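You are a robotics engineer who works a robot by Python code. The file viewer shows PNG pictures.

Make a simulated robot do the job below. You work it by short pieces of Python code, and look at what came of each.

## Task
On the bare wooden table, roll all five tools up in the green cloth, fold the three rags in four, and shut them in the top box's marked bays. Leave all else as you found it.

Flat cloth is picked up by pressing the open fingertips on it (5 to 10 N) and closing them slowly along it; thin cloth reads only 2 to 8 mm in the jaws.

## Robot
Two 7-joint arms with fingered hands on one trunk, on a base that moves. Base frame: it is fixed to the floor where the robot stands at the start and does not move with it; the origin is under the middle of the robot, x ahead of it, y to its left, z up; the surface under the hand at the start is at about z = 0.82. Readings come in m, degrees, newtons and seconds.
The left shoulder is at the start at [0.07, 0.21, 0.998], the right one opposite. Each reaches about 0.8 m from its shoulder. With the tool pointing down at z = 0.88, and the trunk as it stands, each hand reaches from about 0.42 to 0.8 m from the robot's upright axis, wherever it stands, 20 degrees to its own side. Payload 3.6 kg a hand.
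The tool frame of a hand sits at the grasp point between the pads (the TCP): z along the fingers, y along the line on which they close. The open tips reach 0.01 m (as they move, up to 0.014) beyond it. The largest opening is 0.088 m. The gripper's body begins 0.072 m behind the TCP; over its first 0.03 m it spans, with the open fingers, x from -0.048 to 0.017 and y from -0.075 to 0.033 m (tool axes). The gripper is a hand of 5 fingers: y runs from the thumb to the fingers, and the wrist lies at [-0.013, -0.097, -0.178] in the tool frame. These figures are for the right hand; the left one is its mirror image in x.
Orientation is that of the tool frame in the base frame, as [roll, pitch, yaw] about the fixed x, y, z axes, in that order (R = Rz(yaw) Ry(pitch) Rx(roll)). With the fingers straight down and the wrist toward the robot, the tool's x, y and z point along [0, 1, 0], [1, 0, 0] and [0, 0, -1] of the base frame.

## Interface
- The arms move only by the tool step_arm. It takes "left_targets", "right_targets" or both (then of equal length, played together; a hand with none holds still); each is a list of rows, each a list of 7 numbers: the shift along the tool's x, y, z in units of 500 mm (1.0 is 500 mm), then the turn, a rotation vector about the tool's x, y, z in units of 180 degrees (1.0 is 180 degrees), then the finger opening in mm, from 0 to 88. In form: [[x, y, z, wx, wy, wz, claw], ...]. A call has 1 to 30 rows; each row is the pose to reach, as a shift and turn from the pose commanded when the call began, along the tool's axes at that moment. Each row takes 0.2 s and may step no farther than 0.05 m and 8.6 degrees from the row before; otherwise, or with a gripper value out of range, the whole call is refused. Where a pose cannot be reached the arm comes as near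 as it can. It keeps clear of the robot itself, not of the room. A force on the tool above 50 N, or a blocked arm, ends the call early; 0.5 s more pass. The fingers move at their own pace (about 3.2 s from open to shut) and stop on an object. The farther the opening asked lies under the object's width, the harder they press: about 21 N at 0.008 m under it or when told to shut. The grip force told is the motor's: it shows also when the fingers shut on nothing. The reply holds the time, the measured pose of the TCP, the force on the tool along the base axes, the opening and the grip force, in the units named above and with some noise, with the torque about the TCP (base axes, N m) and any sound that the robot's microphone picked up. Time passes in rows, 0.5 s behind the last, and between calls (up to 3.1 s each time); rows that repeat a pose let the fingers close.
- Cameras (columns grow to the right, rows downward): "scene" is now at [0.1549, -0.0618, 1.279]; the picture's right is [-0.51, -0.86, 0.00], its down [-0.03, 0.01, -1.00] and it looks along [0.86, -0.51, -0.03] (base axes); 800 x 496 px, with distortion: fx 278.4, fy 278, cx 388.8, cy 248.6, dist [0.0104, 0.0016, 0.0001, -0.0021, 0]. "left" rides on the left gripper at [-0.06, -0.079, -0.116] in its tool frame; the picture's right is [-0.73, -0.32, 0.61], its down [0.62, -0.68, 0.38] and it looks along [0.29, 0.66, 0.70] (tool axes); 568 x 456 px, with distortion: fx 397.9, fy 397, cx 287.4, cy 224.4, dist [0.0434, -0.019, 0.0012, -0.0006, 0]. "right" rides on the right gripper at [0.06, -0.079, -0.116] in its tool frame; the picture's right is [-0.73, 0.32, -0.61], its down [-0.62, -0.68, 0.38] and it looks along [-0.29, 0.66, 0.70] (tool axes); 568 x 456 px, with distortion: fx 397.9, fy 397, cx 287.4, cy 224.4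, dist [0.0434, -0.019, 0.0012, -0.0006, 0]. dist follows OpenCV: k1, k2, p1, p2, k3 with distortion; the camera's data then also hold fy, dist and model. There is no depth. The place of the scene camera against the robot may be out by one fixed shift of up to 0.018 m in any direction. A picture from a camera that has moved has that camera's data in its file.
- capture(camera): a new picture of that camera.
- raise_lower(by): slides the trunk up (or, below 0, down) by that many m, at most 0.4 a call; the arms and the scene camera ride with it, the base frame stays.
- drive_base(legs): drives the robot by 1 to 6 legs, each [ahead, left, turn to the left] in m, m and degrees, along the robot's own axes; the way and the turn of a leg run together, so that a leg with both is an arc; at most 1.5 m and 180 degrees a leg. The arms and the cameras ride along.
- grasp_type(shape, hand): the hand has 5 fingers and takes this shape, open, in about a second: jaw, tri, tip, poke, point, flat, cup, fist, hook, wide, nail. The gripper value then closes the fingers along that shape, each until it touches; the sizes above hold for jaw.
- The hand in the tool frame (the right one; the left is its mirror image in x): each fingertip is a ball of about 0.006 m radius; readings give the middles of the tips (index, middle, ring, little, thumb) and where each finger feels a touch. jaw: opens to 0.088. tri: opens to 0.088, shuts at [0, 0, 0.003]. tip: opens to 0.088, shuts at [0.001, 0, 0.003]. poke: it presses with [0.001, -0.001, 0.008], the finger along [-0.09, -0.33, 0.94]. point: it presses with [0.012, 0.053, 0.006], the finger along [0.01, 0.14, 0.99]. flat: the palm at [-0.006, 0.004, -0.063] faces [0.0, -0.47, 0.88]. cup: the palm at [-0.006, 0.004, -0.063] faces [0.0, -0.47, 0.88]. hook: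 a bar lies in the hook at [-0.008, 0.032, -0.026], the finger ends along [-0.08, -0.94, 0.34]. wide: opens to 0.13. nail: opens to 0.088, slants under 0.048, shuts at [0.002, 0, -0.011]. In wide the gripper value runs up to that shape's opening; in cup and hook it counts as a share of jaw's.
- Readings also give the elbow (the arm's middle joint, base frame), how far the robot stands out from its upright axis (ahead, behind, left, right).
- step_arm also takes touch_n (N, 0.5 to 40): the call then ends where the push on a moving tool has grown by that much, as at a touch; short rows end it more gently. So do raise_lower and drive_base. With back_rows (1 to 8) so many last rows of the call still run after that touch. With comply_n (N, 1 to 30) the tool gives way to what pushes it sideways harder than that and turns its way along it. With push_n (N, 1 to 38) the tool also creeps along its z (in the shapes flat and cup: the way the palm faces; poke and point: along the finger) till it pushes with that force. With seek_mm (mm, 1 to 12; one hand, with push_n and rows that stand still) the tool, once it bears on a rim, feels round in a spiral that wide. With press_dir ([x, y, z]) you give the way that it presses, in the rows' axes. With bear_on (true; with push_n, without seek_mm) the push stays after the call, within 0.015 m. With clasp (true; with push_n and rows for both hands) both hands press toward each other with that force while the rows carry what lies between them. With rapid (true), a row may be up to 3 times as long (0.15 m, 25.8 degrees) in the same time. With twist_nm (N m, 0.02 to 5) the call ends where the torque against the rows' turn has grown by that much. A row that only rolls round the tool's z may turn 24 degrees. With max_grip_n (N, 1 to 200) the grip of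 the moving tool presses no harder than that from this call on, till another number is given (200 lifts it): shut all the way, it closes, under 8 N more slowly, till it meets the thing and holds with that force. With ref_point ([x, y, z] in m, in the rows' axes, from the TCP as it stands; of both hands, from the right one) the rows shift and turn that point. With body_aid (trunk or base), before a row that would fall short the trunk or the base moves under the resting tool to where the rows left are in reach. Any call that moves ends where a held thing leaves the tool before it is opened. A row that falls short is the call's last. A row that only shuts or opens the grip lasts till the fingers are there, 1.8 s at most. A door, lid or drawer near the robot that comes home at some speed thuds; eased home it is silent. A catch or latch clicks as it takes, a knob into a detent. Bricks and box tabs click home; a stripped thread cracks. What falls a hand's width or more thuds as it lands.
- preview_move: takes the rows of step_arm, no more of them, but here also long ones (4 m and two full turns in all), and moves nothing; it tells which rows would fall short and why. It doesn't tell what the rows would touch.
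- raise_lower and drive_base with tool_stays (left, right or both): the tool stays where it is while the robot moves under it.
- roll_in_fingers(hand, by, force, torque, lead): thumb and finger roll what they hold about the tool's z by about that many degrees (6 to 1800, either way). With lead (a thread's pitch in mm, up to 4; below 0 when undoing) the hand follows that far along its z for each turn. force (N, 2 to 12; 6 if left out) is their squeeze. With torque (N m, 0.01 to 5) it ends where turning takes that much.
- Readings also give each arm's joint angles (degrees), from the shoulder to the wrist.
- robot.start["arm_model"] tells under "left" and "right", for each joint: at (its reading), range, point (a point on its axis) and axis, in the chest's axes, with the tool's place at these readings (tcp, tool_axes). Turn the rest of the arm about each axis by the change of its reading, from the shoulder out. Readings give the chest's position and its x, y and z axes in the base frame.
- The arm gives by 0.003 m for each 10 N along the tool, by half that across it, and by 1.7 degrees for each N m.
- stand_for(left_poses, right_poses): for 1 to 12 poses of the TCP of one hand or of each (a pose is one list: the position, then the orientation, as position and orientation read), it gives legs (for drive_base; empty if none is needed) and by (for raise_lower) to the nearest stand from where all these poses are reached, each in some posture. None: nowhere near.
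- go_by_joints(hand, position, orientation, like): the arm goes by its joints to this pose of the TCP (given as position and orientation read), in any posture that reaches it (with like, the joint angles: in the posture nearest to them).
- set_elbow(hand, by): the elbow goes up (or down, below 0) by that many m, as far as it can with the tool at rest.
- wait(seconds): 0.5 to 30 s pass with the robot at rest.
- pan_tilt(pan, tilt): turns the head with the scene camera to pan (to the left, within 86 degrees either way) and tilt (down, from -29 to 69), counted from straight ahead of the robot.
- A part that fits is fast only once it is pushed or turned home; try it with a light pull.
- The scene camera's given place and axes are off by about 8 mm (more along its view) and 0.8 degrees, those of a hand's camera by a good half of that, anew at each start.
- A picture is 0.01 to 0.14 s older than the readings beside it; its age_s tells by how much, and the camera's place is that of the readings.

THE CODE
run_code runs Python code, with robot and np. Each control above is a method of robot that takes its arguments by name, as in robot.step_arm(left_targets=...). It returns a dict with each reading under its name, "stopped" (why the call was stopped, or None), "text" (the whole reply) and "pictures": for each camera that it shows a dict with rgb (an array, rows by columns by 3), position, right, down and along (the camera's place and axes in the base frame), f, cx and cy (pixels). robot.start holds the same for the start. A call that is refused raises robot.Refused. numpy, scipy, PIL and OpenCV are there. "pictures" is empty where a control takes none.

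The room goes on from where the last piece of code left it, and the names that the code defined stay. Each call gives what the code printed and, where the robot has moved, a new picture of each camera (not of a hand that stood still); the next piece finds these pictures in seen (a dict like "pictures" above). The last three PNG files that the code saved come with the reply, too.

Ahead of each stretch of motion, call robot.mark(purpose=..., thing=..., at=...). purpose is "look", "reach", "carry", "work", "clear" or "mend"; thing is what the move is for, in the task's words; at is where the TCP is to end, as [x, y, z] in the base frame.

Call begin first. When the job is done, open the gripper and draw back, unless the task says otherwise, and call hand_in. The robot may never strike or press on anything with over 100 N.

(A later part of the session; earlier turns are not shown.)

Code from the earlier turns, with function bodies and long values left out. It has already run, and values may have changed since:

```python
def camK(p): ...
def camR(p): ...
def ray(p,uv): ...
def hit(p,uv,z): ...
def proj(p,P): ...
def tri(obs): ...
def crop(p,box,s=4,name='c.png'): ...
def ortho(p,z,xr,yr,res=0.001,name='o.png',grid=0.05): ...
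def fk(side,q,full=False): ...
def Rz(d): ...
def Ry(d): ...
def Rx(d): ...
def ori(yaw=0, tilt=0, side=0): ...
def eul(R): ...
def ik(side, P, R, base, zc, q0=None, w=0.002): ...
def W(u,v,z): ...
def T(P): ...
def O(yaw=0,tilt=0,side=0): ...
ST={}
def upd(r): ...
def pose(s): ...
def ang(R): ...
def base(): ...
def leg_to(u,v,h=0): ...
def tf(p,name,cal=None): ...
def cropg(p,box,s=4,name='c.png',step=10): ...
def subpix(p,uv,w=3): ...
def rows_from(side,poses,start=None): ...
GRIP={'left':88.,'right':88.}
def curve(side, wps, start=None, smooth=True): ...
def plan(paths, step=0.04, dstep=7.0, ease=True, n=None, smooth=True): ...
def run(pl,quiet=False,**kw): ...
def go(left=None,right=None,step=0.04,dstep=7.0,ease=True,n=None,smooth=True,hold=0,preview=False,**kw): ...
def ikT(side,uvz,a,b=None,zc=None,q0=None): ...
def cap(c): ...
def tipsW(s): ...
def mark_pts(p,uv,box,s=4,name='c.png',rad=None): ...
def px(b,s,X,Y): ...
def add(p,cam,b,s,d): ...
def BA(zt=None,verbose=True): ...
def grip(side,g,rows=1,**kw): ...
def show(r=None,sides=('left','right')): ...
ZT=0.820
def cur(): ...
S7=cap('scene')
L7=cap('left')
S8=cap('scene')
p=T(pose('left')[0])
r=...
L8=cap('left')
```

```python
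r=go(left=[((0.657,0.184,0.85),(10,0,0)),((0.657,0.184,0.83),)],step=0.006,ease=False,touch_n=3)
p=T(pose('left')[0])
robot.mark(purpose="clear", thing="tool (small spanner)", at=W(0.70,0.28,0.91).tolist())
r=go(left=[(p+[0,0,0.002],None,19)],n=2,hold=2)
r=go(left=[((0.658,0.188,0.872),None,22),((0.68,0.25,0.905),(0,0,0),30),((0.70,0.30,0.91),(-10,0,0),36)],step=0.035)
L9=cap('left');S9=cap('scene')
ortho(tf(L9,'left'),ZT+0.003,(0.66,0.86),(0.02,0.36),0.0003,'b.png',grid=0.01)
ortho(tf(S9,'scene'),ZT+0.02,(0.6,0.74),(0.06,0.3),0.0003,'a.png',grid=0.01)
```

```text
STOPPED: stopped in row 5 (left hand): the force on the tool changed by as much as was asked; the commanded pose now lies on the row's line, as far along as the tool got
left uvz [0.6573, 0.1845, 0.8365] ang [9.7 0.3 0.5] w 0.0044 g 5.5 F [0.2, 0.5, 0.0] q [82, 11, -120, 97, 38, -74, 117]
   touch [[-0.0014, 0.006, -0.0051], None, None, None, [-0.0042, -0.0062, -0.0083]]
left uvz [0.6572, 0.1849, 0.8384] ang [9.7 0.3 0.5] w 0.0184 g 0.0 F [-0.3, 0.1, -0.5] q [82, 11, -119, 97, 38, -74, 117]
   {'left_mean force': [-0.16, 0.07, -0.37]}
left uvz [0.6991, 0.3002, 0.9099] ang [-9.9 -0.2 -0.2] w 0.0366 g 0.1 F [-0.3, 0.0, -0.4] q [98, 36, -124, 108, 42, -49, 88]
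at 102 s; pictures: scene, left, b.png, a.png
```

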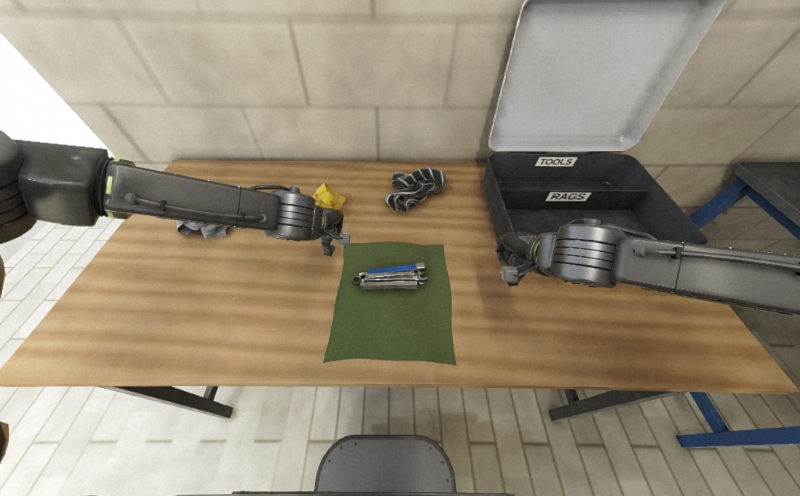

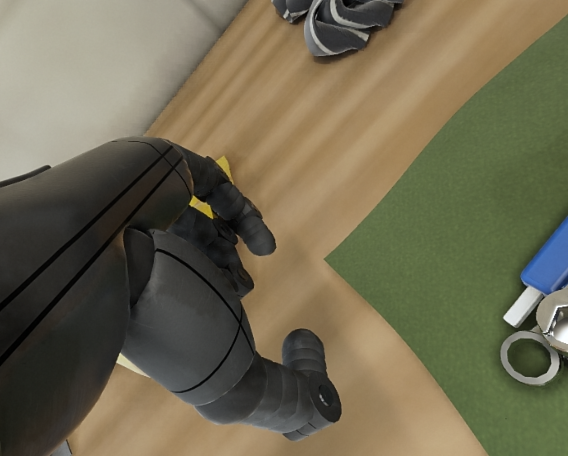

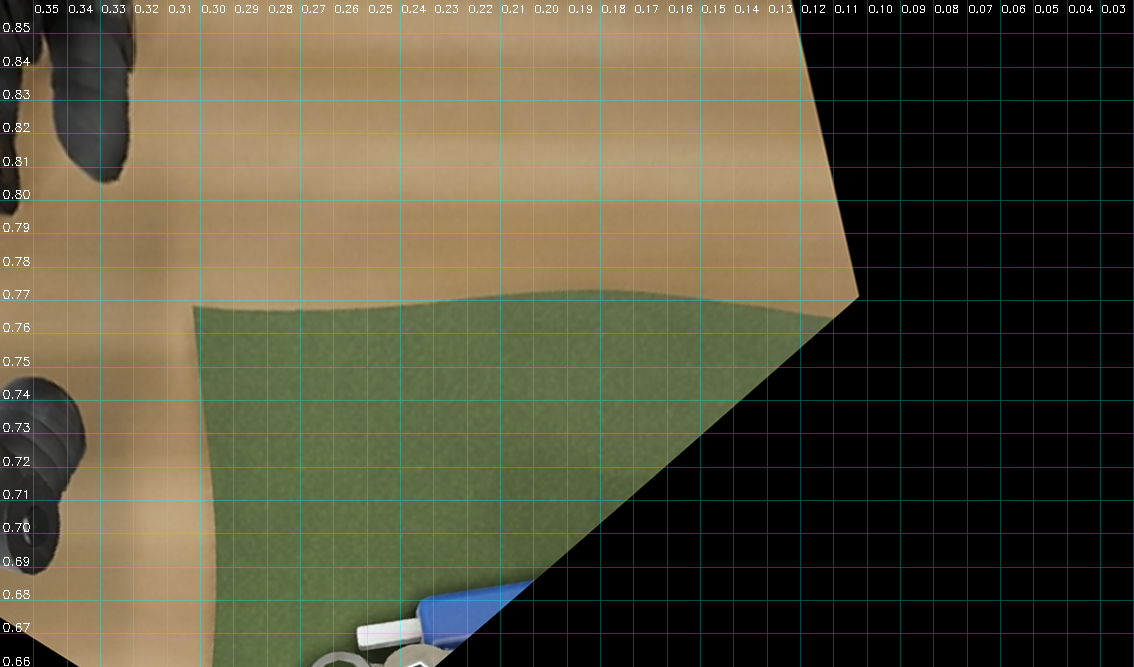

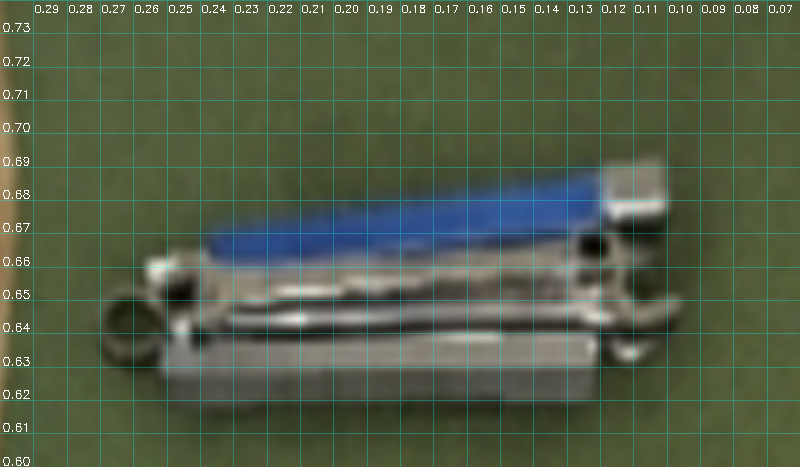

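```python
def qn(s): return np.array(ST[s+'_joint angles'])
for yaw in (60,75,90):
    print(yaw)
    for P in ((0.757,0.268,0.83),(0.69,0.255,0.9),(0.62,0.255,0.86),(0.47,0.27,0.83),(0.78,0.26,0.85)):
        print(ikT('left',P,(-yaw,0,0),q0=qn('left')), ikT('right',(P[0],0.35-P[1],P[2]),(yaw,0,0),q0=qn('right')))
ortho(tf(seen['right'],'right'),ZT+0.003,(0.60,0.80),(-0.02,0.16),0.0003,'b.png',grid=0.01)
```

```text
60
(array([ 66.,  28., -90.,  66.,  93., -38., -30.]), np.float64(0.0), np.float64(0.0), array([0.49 , 0.518, 1.106])) (array([ 62.,  31., -81.,  67.,  90., -42., -34.]), np.float64(0.0), np.float64(0.0), array([ 0.476, -0.154,  1.092]))
(array([  87.,   37., -111.,   95.,   85.,  -30.,   -0.]), np.float64(0.0), np.float64(0.0), array([0.489, 0.562, 1.193])) (array([ 76.,  43., -97.,  96.,  83., -38.,  -7.]), np.float64(0.0), np.float64(0.0), array([ 0.466, -0.209,  1.159]))
(array([ 101.,   28., -142.,  108.,   31.,  -12.,   68.]), np.float64(0.0), np.float64(0.0), array([0.506, 0.531, 1.252])) (array([ 101.,   35., -141.,  109.,   41.,  -12.,   52.]), np.float64(0.0), np.float64(0.0), array([ 0.491, -0.181,  1.246]))
(array([  84.,   44., -136.,  133.,    6.,  -38.,   71.]), np.float64(0.0), np.float64(0.0), array([0.459, 0.6  , 1.174])) (array([  75.,   56., -126.,  133.,   15.,  -35.,   52.]), np.float64(0.0), np.float64(0.0), array([ 0.408, -0.263,  1.153]))
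(array([ 67.,  24., -86.,  60.,  95., -42., -33.]), np.float64(0.0), np.float64(0.0), array([0.499, 0.498, 1.109])) (array([ 63.,  27., -78.,  61.,  91., -46., -37.]), np.float64(0.0), np.float64(0.0), array([ 0.488, -0.135,  1.097]))
75
(array([  90.,   12., -146.,   56.,    6.,   32.,   87.]), np.float64(0.0), np.float64(0.0), array([0.532, 0.449, 1.196])) (array([ 59.,  26., -71.,  57.,  96., -55., -59.]), np.float64(0.0), np.float64(0.0), array([ 0.481, -0.13 ,  1.079]))
(array([ 74.,  37., -93.,  89.,  96., -44., -31.]), np.float64(0.0), np.float64(0.0), array([0.481, 0.562, 1.147])) (array([ 68.,  41., -84.,  89.,  94., -49., -35.]), np.float64(0.0), np.float64(0.0), array([ 0.463, -0.199,  1.128]))
(array([  82.,   40., -113.,  103.,   87.,  -28.,  -16.]), np.float64(0.0), np.float64(0.0), array([0.475, 0.579, 1.172])) (array([ 71.,  47., -99., 104.,  86., -36., -24.]), np.float64(0.0), np.float64(0.0), array([ 0.445, -0.226,  1.14 ]))
(array([  91.,   41., -142.,  129.,   11.,  -24.,   60.]), np.float64(0.0), np.float64(0.0), array([0.473, 0.587, 1.2  ])) (array([  88.,   51., -138.,  130.,   24.,  -22.,   40.]), np.float64(0.0), np.float64(0.0), array([ 0.438, -0.246,  1.189]))
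(array([  90.,    9., -146.,   48.,    5.,   38.,   91.]), np.float64(0.0), np.float64(0.0), array([0.534, 0.432, 1.194])) (array([ 62.,  21., -69.,  50.,  96., -59., -61.]), np.float64(0.0), np.float64(0.0), array([ 0.495, -0.107,  1.089]))
90
(array([  86.,    8., -146.,   43.,    5.,   49.,   78.]), np.float64(0.0), np.float64(0.0), array([0.532, 0.428, 1.173])) (array([ 60.,  19., -66.,  44.,  98., -68., -79.]), np.float64(0.0001), np.float64(0.0), array([ 0.494, -0.096,  1.08 ]))
(array([ 69.,  33., -84.,  81., 103., -57., -53.]), np.float64(0.0), np.float64(0.0), array([0.484, 0.545, 1.125])) (array([ 64.,  37., -76.,  82., 100., -61., -55.]), np.float64(0.0), np.float64(0.0), array([ 0.47 , -0.181,  1.111]))
(array([ 69.,  40., -95.,  97.,  98., -44., -45.]), np.float64(0.0), np.float64(0.0), array([0.464, 0.577, 1.128])) (array([ 62.,  45., -86.,  97.,  96., -49., -48.]), np.float64(0.0), np.float64(0.0), array([ 0.443, -0.215,  1.111]))
(array([  96.,   35., -146.,  125.,   23.,  -11.,   43.]), np.float64(0.0), np.float64(0.0), array([0.489, 0.565, 1.223])) (array([  96.,   43., -146.,  125.,   45.,  -10.,   15.]), np.float64(0.0), np.float64(0.0), array([ 0.466, -0.218,  1.22 ]))
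(array([  83.,    4., -146.,   30.,    5.,   57.,   80.]), np.float64(0.0001), np.float64(0.0), array([0.531, 0.405, 1.158])) (array([ 64.,  13., -63.,  32.,  97., -71., -84.]), np.float64(0.0001), np.float64(0.0), array([ 0.51 , -0.062,  1.098]))
at 102 s; pictures: b.png
```

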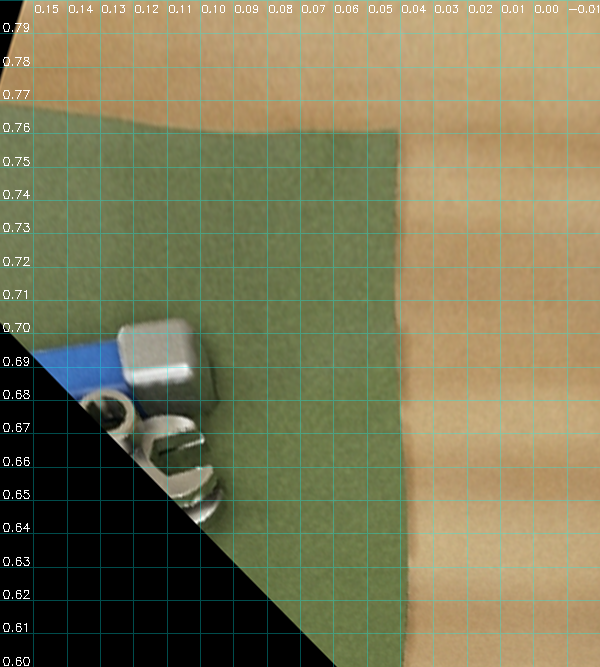

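```python
robot.mark(purpose="reach", thing="green cloth (far edge)", at=W(0.757,0.268,0.83).tolist())
for s in('left','right'):
    r=upd(robot.grasp_type(shape='tip',hand=s)); GRIP[s]=86
Lw=[((0.735,0.28,0.895),(-55,0,0),40),((0.757,0.268,0.865),(-80,0,0),32),((0.757,0.268,0.84),None,32)]
Rw=[((0.69,0.04,0.915),(50,0,0),40),((0.75,0.075,0.865),(80,0,0),32),((0.75,0.075,0.84),None,32)]
go(left=Lw,right=Rw,preview=True)
r=go(left=Lw,right=Rw,hold=1,max_grip_n=20)
for s in('left','right'): print(ST[s+'_fingertips'],T(tipsW(s))[[0,4]])
```

```text
15 rows; every row is in reach
left fingertips at the last pose, as now bent (base frame): [[0.744, 0.285, 0.838], [0.737, 0.337, 0.88], [0.749, 0.344, 0.886], [0.759, 0.347, 0.892], [0.718, 0.38, 0.839]]
right fingertips at the last pose, as now bent (base frame): [[0.745, 0.19, 0.839], [0.747, 0.138, 0.881], [0.761, 0.134, 0.887], [0.771, 0.132, 0.893], [0.735, 0.091, 0.84]]
left uvz [0.7574, 0.2677, 0.8398] ang [-80.    0.1   0.1] w 0.033 g 0.1 F [0.1, 0.1, 0.3] q [72, 24, -97, 57, 119, -47, -64]
right uvz [0.7504, 0.0765, 0.8407] ang [79.9  0.1 -0.1] w 0.0316 g 0.0 F [0.4, 0.1, -0.3] q [73, 29, -99, 61, 122, -46, -67]
[[0.0003, 0.0224, 0.0033], [0.0065, -0.0029, -0.0388], [0.0205, -0.0064, -0.0455], [0.0292, -0.0067, -0.0522], [0.0005, -0.0226, 0.0021]] [[0.762 0.246 0.837]
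 [0.754 0.29  0.838]]
[[-0.0003, 0.0218, 0.0032], [-0.0066, -0.003, -0.0403], [-0.0211, -0.006, -0.0459], [-0.0305, -0.0072, -0.0517], [-0.0002, -0.0228, 0.0038]] [[0.755 0.098 0.838]
 [0.747 0.054 0.837]]
at 109 s; pictures: scene, right, left
```

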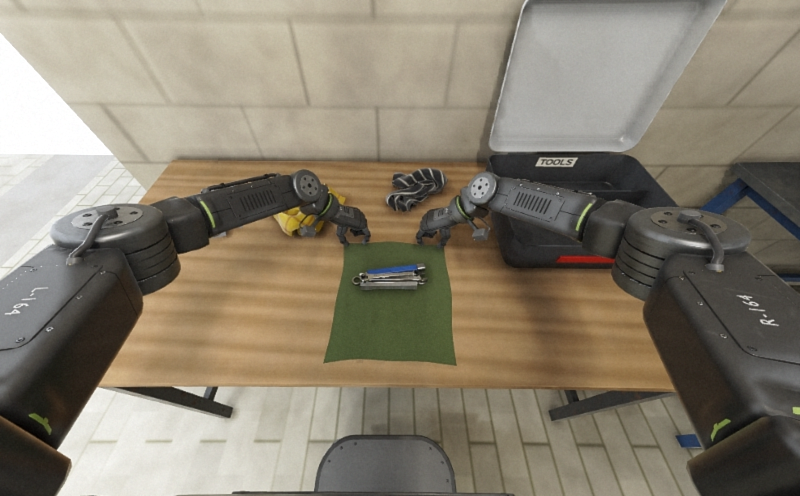

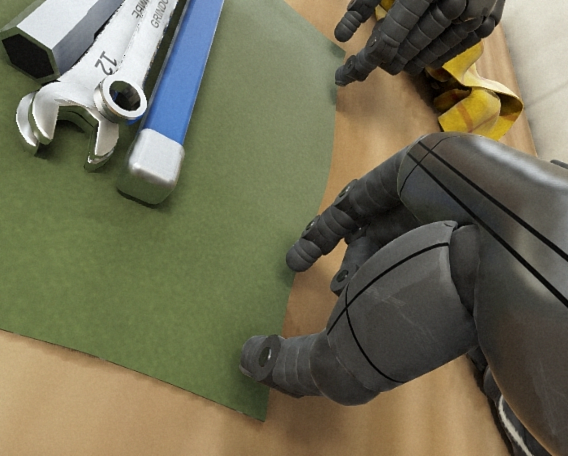

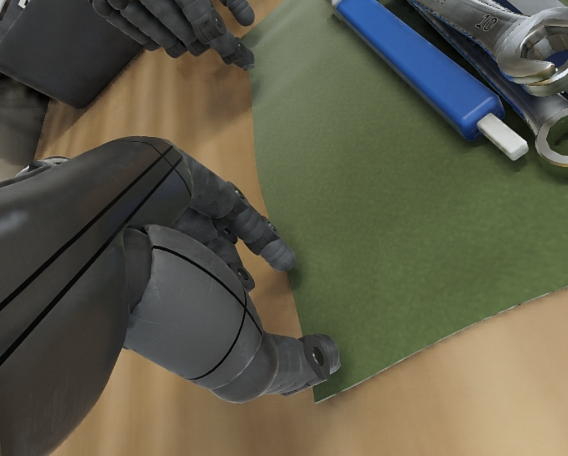

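```python
def press(hands,f=6,rows=5,**kw):
    a={s+'_targets':[[0,0,0,0,0,0,float(GRIP[s])]]*rows for s in hands}
    r=upd(robot.step_arm(**a,push_n=f,**kw)); show(r,hands); return r
def pinch(hands,f=6,n=8,shift=0.0,tail=3,**kw):
    a={}
    for s in hands:
        g0=GRIP[s]; sh=shift[s] if isinstance(shift,dict) else shift
        a[s+'_targets']=[[0,sh*min(1,(i+1)/n)/0.5,0,0,0,0,float(max(0,g0*(1-(i+1)/n)))] for i in range(n+tail)]
        GRIP[s]=0
    r=upd(robot.step_arm(**a,push_n=f,**kw)); show(r,hands); return r
B=['left','right']
r=go(left=[((0.7565,0.268,0.832),)],right=[((0.7495,0.076,0.832),)],step=0.008,ease=False)
r=press(B,6,4)
r=pinch(B,6,n=8,shift=0.011)
```

```text
left uvz [0.7567, 0.2677, 0.8322] ang [-80.    0.1   0.1] w 0.033 g 0.1 F [0.2, 0.2, 0.6] q [71, 24, -96, 56, 119, -46, -65]
right uvz [0.7492, 0.0756, 0.8322] ang [79.9  0.1 -0.1] w 0.0316 g 0.0 F [0.3, 0.1, 0.0] q [72, 29, -99, 60, 122, -46, -68]
left uvz [0.7563, 0.2672, 0.8303] ang [-80.    0.2   0.2] w 0.0333 g 0.0 F [-0.3, 1.2, 6.2] q [70, 23, -96, 55, 119, -47, -66]
right uvz [0.7486, 0.0758, 0.8299] ang [79.9 -0.  -0.2] w 0.032 g 0.0 F [1.0, 0.0, 6.5] q [71, 28, -98, 59, 122, -46, -69]
   {'left_mean force': [0.07, 0.68, 3.17], 'right_mean force': [0.98, 0.1, 3.22]}
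left uvz [0.7577, 0.2563, 0.8257] ang [-80.    0.1   0.1] w 0.0046 g 20.3 F [-0.6, 0.5, -0.1] q [70, 21, -96, 53, 118, -46, -66]
right uvz [0.751, 0.0861, 0.8285] ang [79.9  0.2 -0.1] w 0.0094 g 19.6 F [-0.2, -1.7, 7.1] q [71, 27, -98, 58, 121, -46, -68]
   {'left_mean force': [-0.23, 0.88, 3.59], 'right_mean force': [-0.12, -1.92, 7.69]}
at 114 s; pictures: scene, right, left
```

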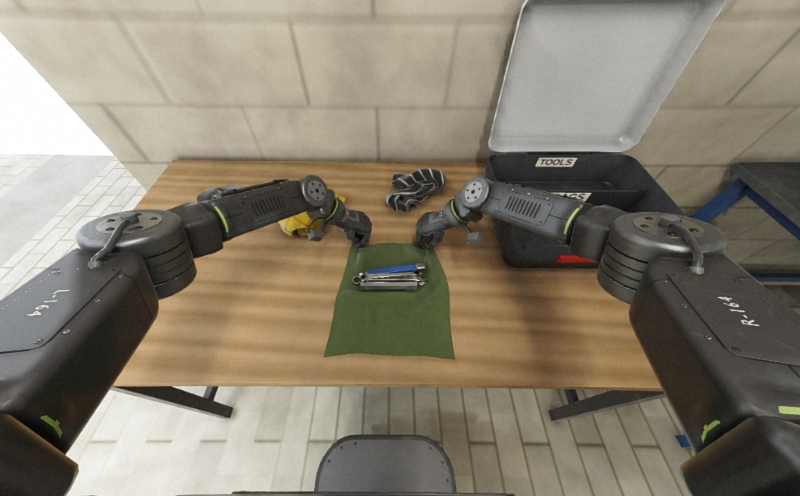

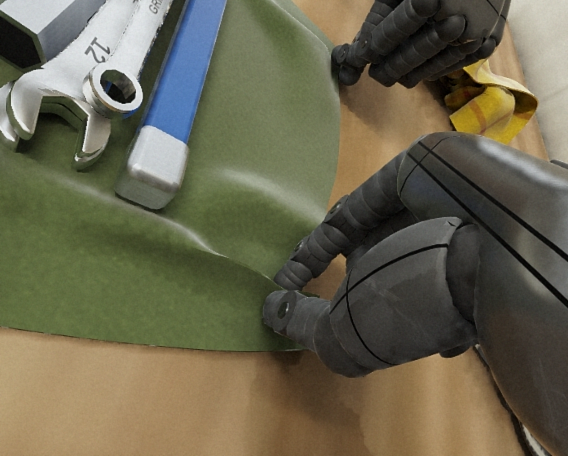

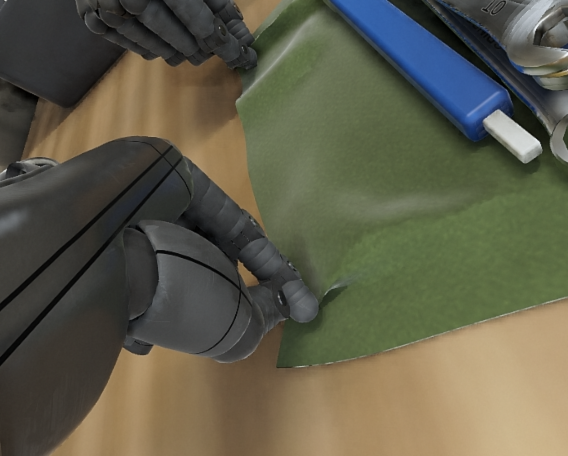

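```python
for s in B: print(ST[s+'_fingertips'][0],ST[s+'_fingertips'][4],T(tipsW(s))[[0,4]])
crop(seen['left'],(220,200,420,400),5,'a.png');crop(seen['right'],(200,200,400,400),5,'b.png');crop(seen['right'],(280,0,440,140),6,'c.png')
```

```text
[-0.0043, -0.0072, -0.003] [0.004, 0.0053, -0.003] [[0.752 0.263 0.829]
 [0.763 0.252 0.829]]
[0.0014, 0.0084, 0.0019] [0.0011, -0.0046, -0.0003] [[0.751 0.095 0.827]
 [0.749 0.082 0.829]]
at 114 s; pictures: a.png, b.png, c.png
```

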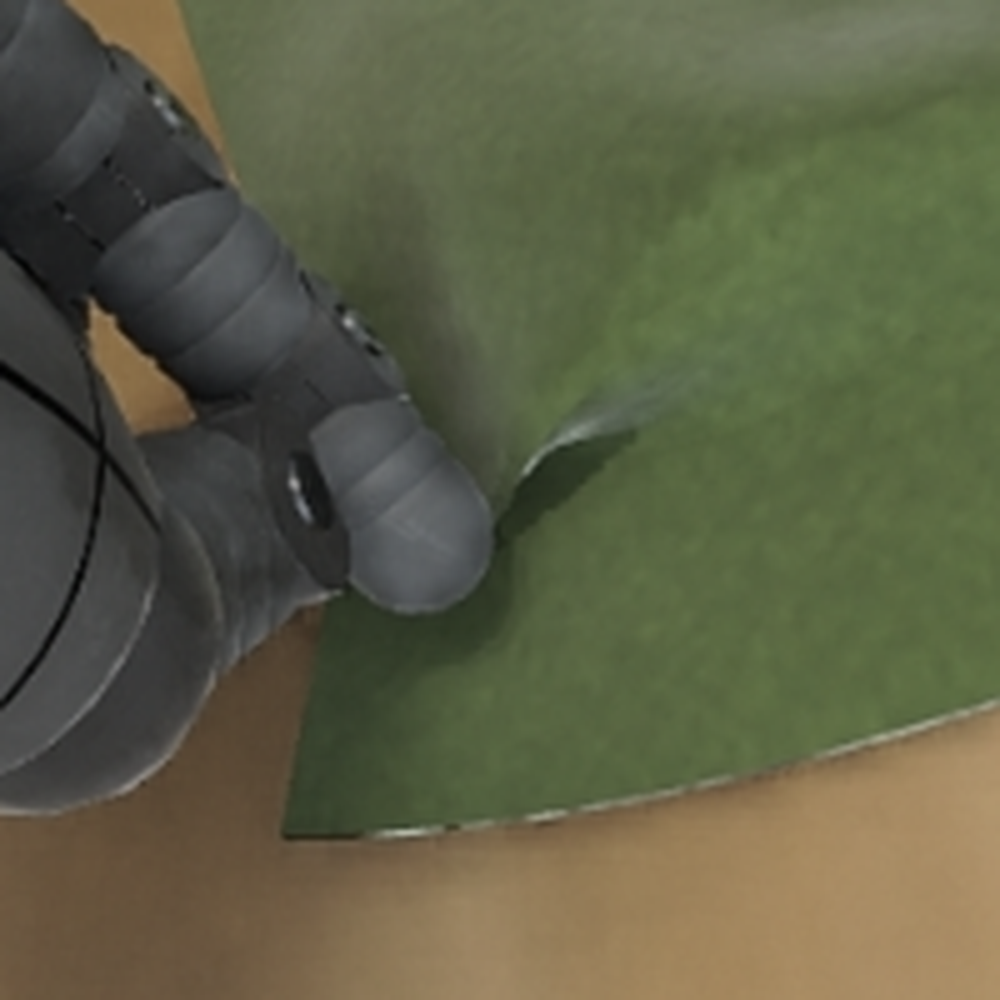

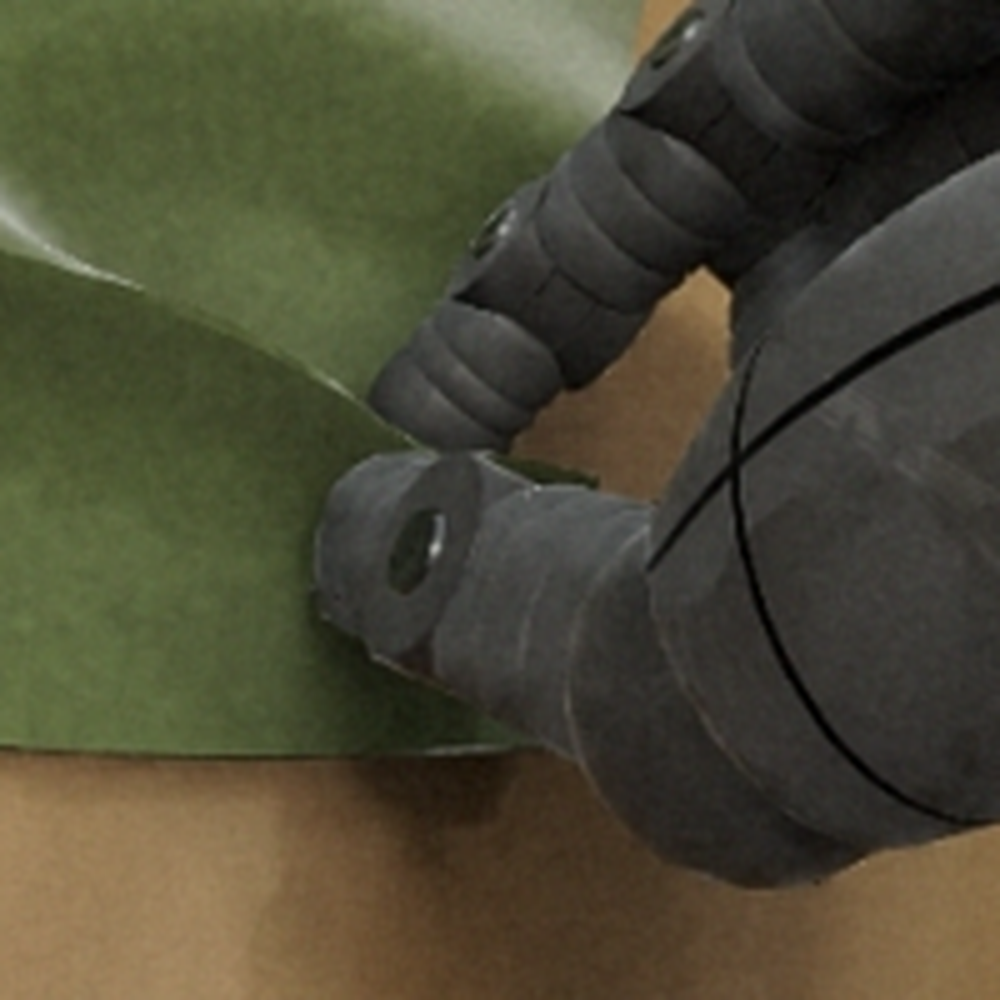

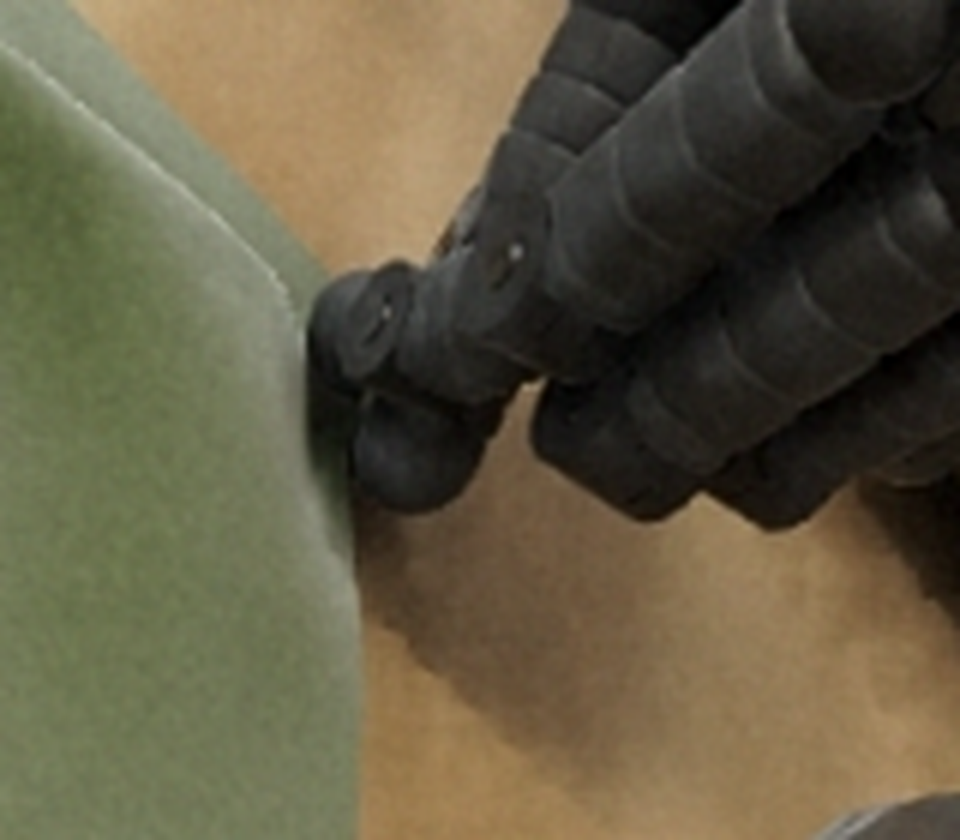

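```python
robot.mark(purpose="mend", thing="green cloth (far left corner)", at=W(0.752,0.262,0.83).tolist())
r=grip('right',0,rows=1,max_grip_n=10)
r=go(left=[((0.756,0.26,0.85),None,10)],step=0.012)
r=upd(robot.grasp_type(shape='tri',hand='left')); GRIP['left']=86
print(ST['left_fingertips'],ST['right_fingertips'][0],ST['right_fingertips'][4])
L9=cap('left');S9=cap('scene')
ortho(tf(L9,'left'),ZT+0.003,(0.66,0.80),(0.12,0.34),0.0003,'b.png',grid=0.01)
ortho(tf(S9,'scene'),ZT+0.003,(0.42,0.8),(0.0,0.36),0.0005,'a.png',grid=0.02)
```

```text
right uvz [0.7506, 0.0869, 0.8286] ang [79.9  0.2 -0.1] w 0.0087 g 10.5 F [-0.5, 0.3, 6.2] q [71, 27, -98, 58, 121, -46, -68]
   {'right_mean force': [-0.18, -1.09, 7.17]}
left uvz [0.7561, 0.2601, 0.8501] ang [-80.    0.2   0.1] w 0.0116 g 0.0 F [0.1, 0.3, -0.2] q [72, 24, -96, 59, 117, -47, -62]
[[-0.0065, 0.0448, 0.0042], [0.0083, 0.0445, 0.0029], [0.0208, -0.0055, -0.047], [0.031, -0.0061, -0.0521], [0.0, -0.0491, 0.0013]] [0.0002, 0.0069, 0.0033] [0.0, -0.0041, 0.0016]
at 118 s; pictures: scene, left, b.png, a.png
```

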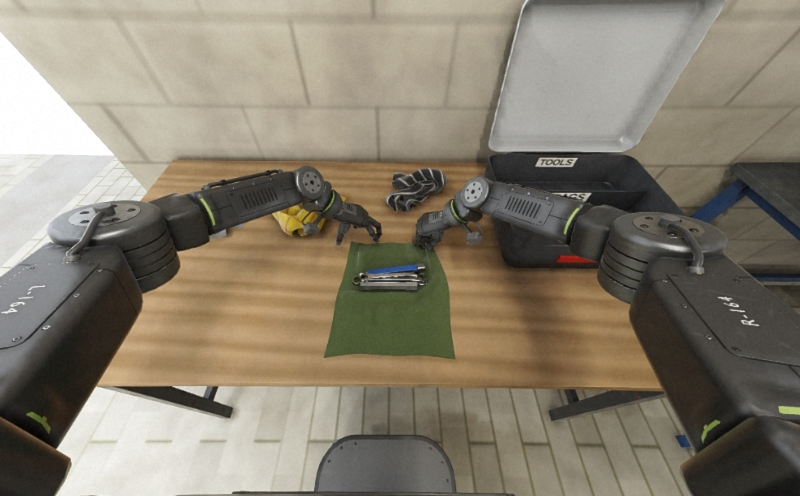

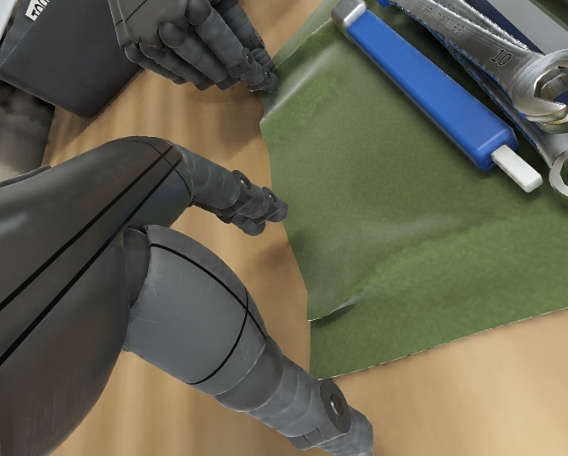

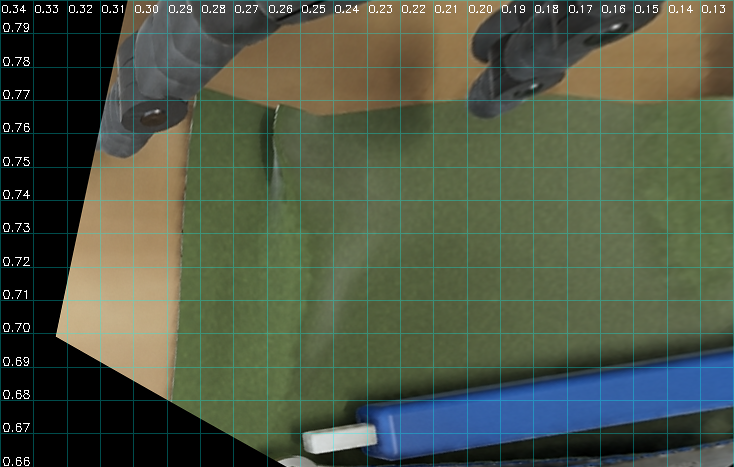

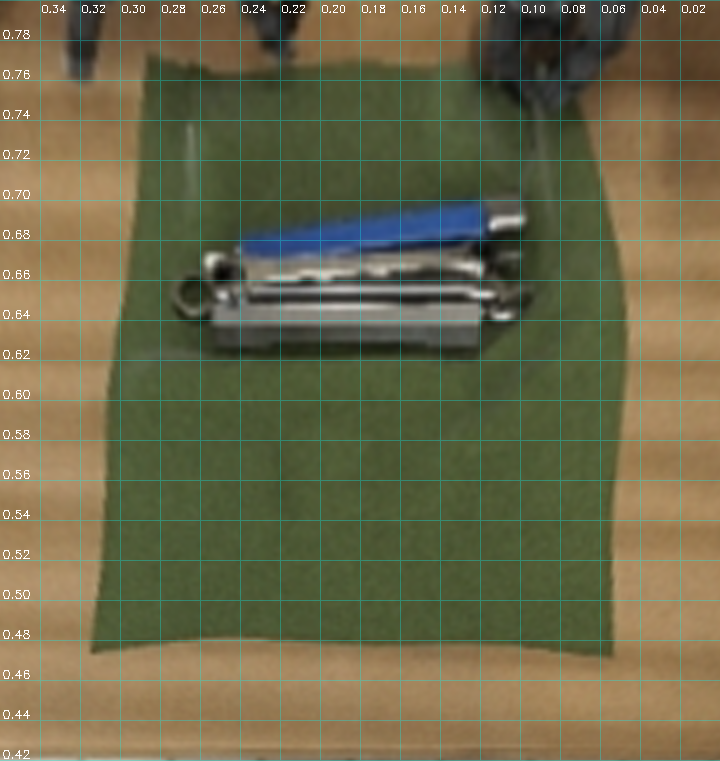

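```python
r=go(left=[((0.753,0.252,0.848),(-84,0,0),30)],n=5,hold=6)
r=go(left=[((0.753,0.252,0.832),)],step=0.009,ease=False)
r=press(['left'],6,4)
r=pinch(['left'],6,n=8,shift=0.004,max_grip_n=12)
print(ST['left_fingertips'])
```

```text
left uvz [0.7528, 0.2517, 0.8482] ang [-83.9   0.2   0.1] w 0.0298 g 0.0 F [0.2, 0.6, 0.3] q [72, 22, -95, 56, 118, -50, -66]
   {'left_mean force': [0.36, 0.29, 0.21]}
left uvz [0.7529, 0.2518, 0.8318] ang [-83.9   0.2   0. ] w 0.0298 g 0.1 F [0.2, 0.2, 0.5] q [70, 21, -94, 53, 118, -50, -68]
left uvz [0.7536, 0.2521, 0.8303] ang [-83.9   0.2   0.1] w 0.0308 g 0.1 F [-0.9, 0.3, 6.4] q [69, 20, -94, 52, 118, -50, -69]
   {'left_mean force': [-0.6, 0.25, 4.63]}
left uvz [0.7538, 0.2477, 0.8292] ang [-83.9   0.    0.1] w 0.0094 g 11.9 F [-0.8, 0.0, 6.1] q [69, 20, -94, 52, 117, -50, -69]
   {'left_mean force': [-0.77, -0.24, 6.27]}
[[-0.0061, 0.0094, 0.0016], [0.0069, 0.0078, 0.0018], [0.0209, -0.0042, -0.0554], [0.031, -0.0033, -0.0585], [-0.0011, -0.0038, -0.0001]]
at 128 s; pictures: scene, left
```

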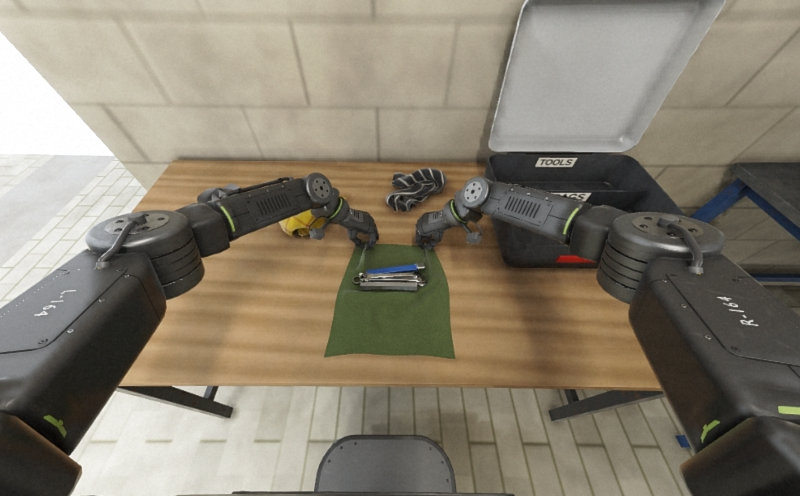

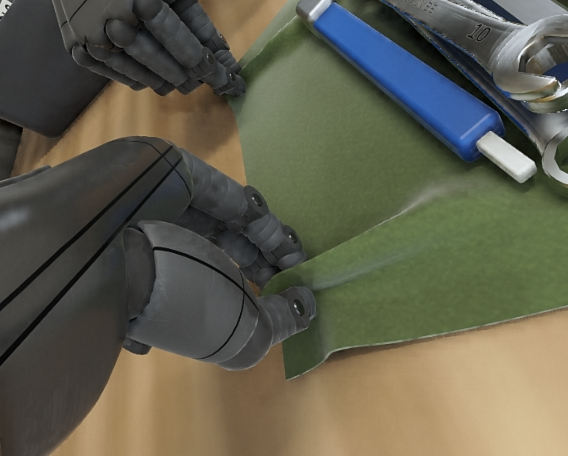

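```python
robot.mark(purpose="work", thing="green cloth (roll the first flap over the tools)", at=W(0.63,0.25,0.866).tolist())
r=go(left=[((0.751,0.248,0.842),),((0.738,0.249,0.864),),((0.705,0.25,0.886),),((0.675,0.25,0.886),)],
     right=[((0.749,0.087,0.84),),((0.74,0.087,0.858),),((0.712,0.087,0.877),),((0.68,0.087,0.879),)],step=0.014)
```

```text
left uvz [0.6755, 0.2502, 0.8831] ang [-83.9  -0.2   0.1] w 0.009 g 11.8 F [0.2, -1.3, -0.1] q [78, 36, -102, 88, 106, -41, -44]
right uvz [0.6804, 0.0869, 0.8767] ang [79.9  0.1 -0.1] w 0.0061 g 9.6 F [0.9, 1.7, 0.0] q [80, 41, -106, 89, 111, -38, -47]
at 131 s; pictures: scene, right, left
```

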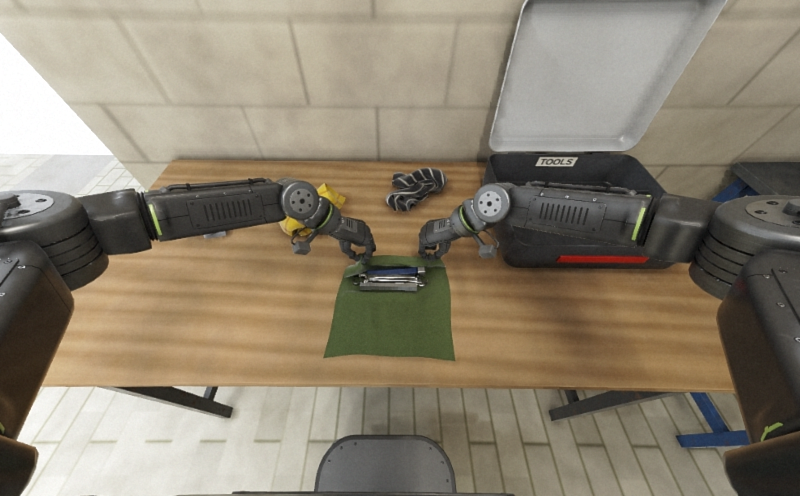

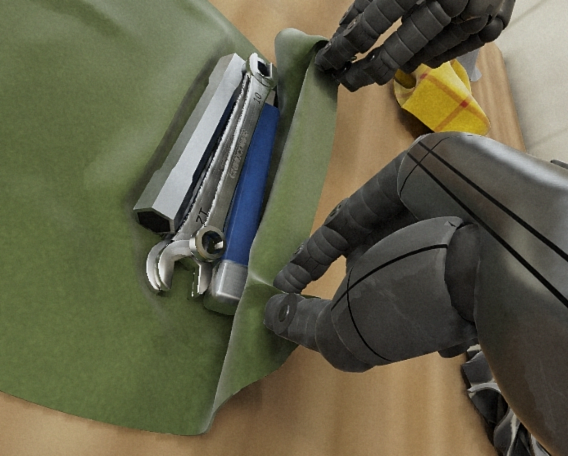

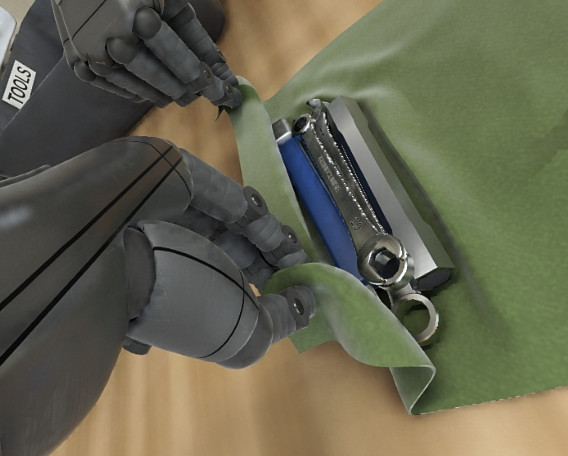

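```python
Lw=[((0.65,0.248,0.88),(-84,0,18)),((0.625,0.248,0.866),(-84,0,35)),((0.612,0.248,0.854),(-84,0,45))]
Rw=[((0.653,0.088,0.877),(82,0,-18)),((0.628,0.088,0.866),(82,0,-35)),((0.615,0.088,0.854),(82,0,-45))]
go(left=Lw,right=Rw,step=0.012,dstep=6,preview=True)
r=go(left=Lw,right=Rw,step=0.012,dstep=6)
```

```text
9 rows; every row is in reach
left fingertips at the last pose, as now bent (base frame): [[0.587, 0.291, 0.848], [0.596, 0.294, 0.858], [0.564, 0.3, 0.908], [0.567, 0.301, 0.918], [0.586, 0.303, 0.853]]
right fingertips at the last pose, as now bent (base frame): [[0.607, 0.148, 0.851], [0.575, 0.14, 0.893], [0.581, 0.138, 0.908], [0.585, 0.138, 0.917], [0.605, 0.136, 0.853]]
left uvz [0.6118, 0.2476, 0.8543] ang [-83.8   0.6  44.8] w 0.0088 g 12.2 F [-0.4, 0.3, 1.6] q [53, 47, -96, 121, -4, -41, 12]
right uvz [0.6147, 0.0877, 0.854] ang [ 82.1   0.1 -44.7] w 0.0061 g 9.7 F [-0.2, -0.1, -3.3] q [52, 54, -96, 122, -4, -37, 12]
at 133 s; pictures: scene, right, left
```

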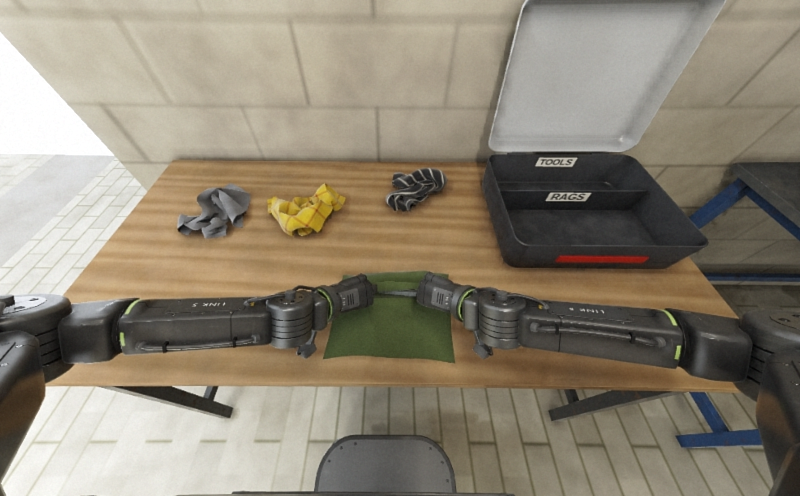

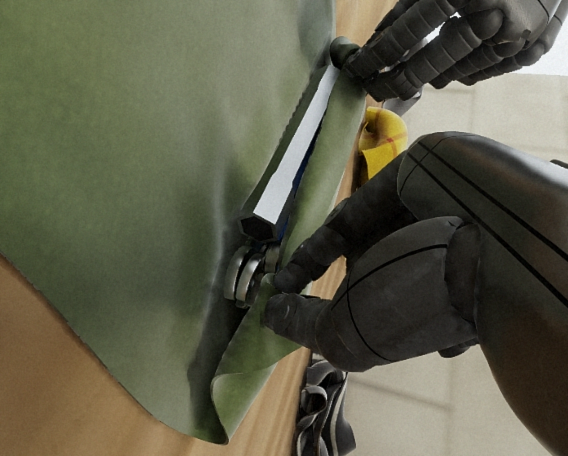

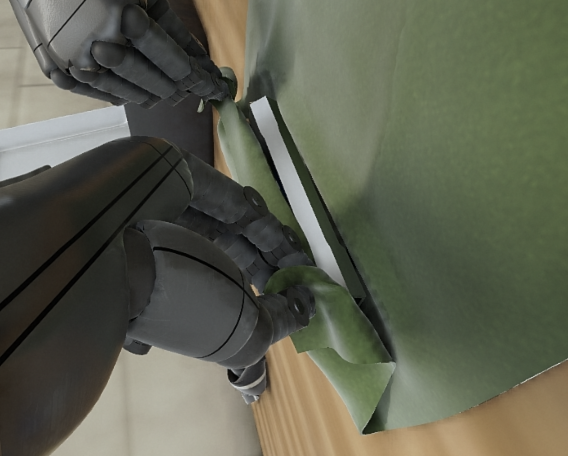

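```python
c=cur()
ortho(c['scene'],ZT+0.015,(0.42,0.75),(0.0,0.36),0.0004,'a.png',grid=0.02)
crop(seen['right'],(170,20,420,456),3,'b.png');crop(seen['left'],(170,20,420,456),3,'c.png')
print(tri([(c['right'],(254,213)),(c['left'],(251,101))]))
print(tri([(c['right'],(274,225)),(c['left'],(266,96))]))
```

```text
(array([0.611, 0.119, 0.834]), [[12.2, 5.0], [8.9, -4.6]])
(array([0.613, 0.119, 0.834]), [[-7.9, -3.7], [-6.1, 2.7]])
at 133 s; pictures: a.png, b.png, c.png
```

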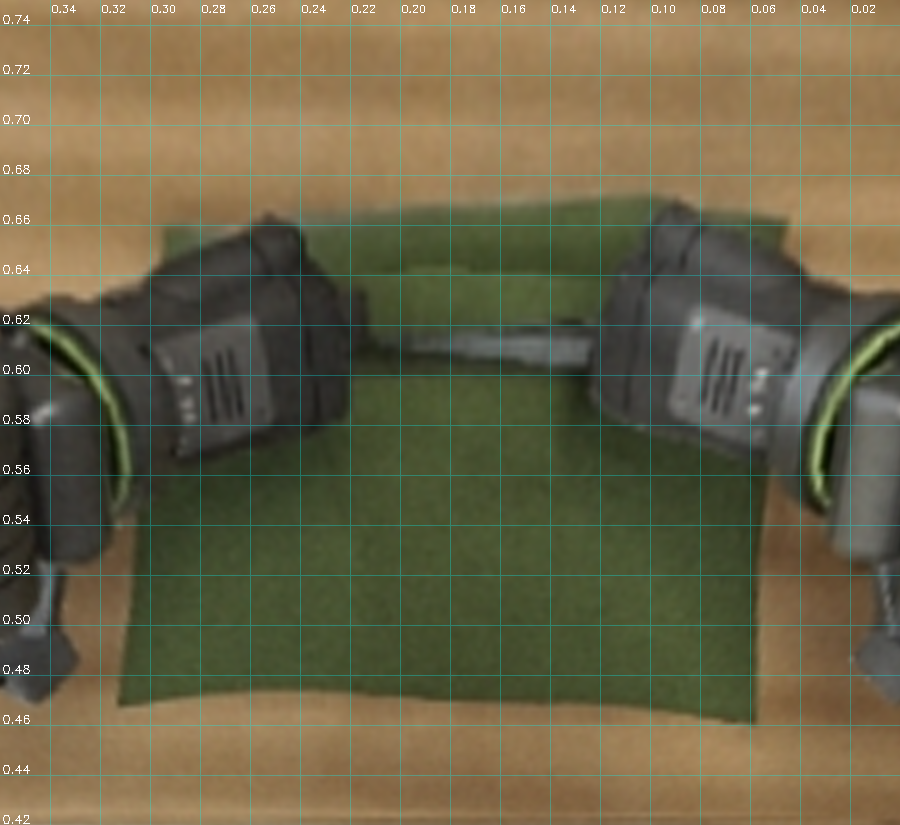

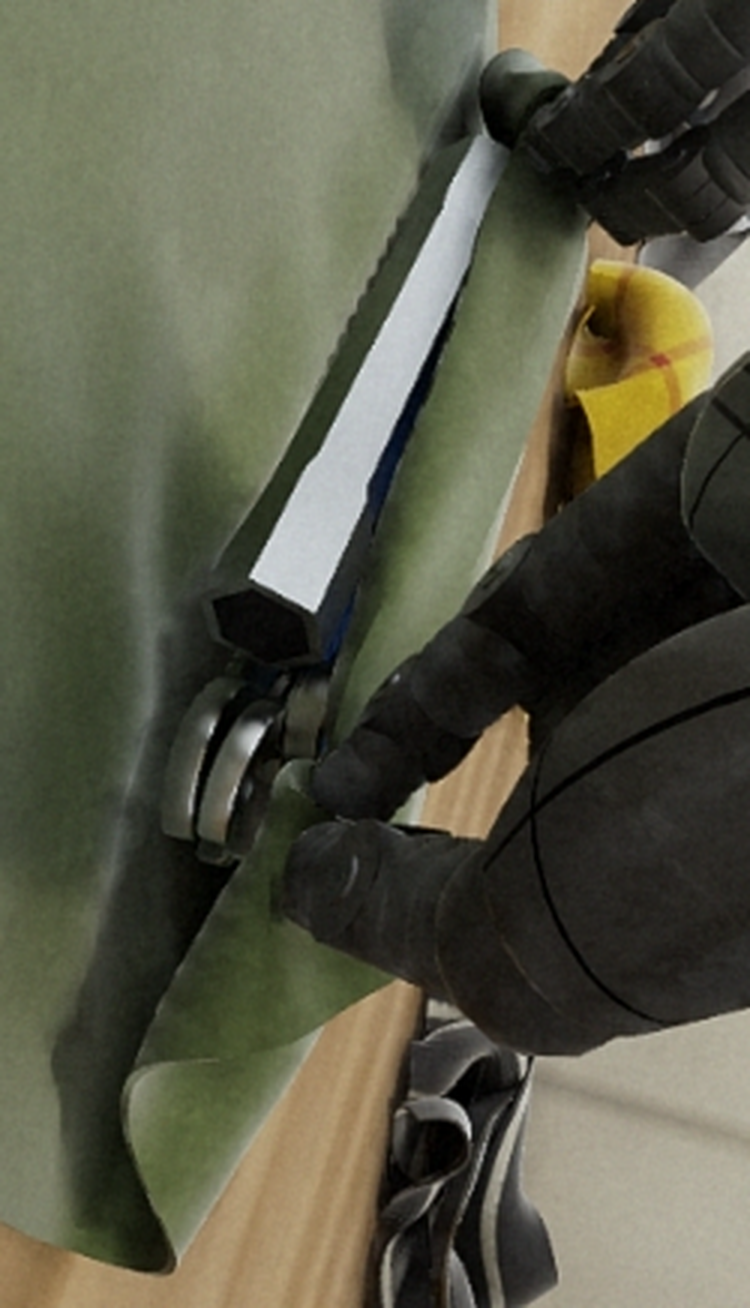

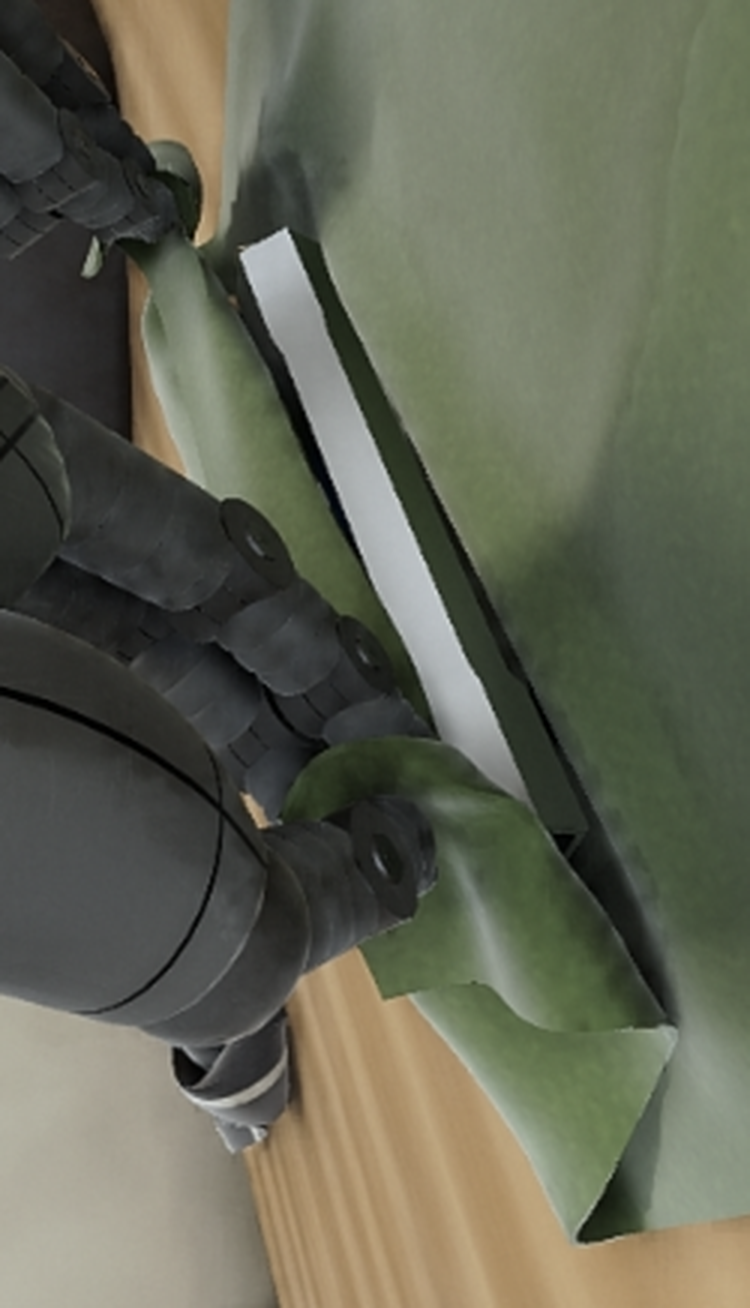

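```python
Lw=[((0.597,0.247,0.852),(-84,0,48)),((0.586,0.247,0.843),(-84,0,50)),((0.584,0.247,0.835),(-84,0,50))]
Rw=[((0.598,0.089,0.852),(82,0,-48)),((0.586,0.089,0.843),(82,0,-50)),((0.584,0.089,0.835),(82,0,-50))]
r=go(left=Lw,right=Rw,step=0.008,dstep=6)
c=cur()
ortho(c['scene'],ZT+0.015,(0.42,0.75),(0.0,0.36),0.0004,'a.png',grid=0.02)
```

```text
left uvz [0.5831, 0.2468, 0.8357] ang [-83.9  -0.2  50.2] w 0.0088 g 11.7 F [-0.5, 1.4, 3.5] q [43, 47, -95, 122, -19, -45, 14]
right uvz [0.5843, 0.0888, 0.8351] ang [ 82.    0.2 -50.3] w 0.0061 g 10.1 F [-0.8, 0.0, -3.5] q [41, 54, -93, 124, -22, -40, 17]
at 135 s; pictures: scene, right, left, a.png
```

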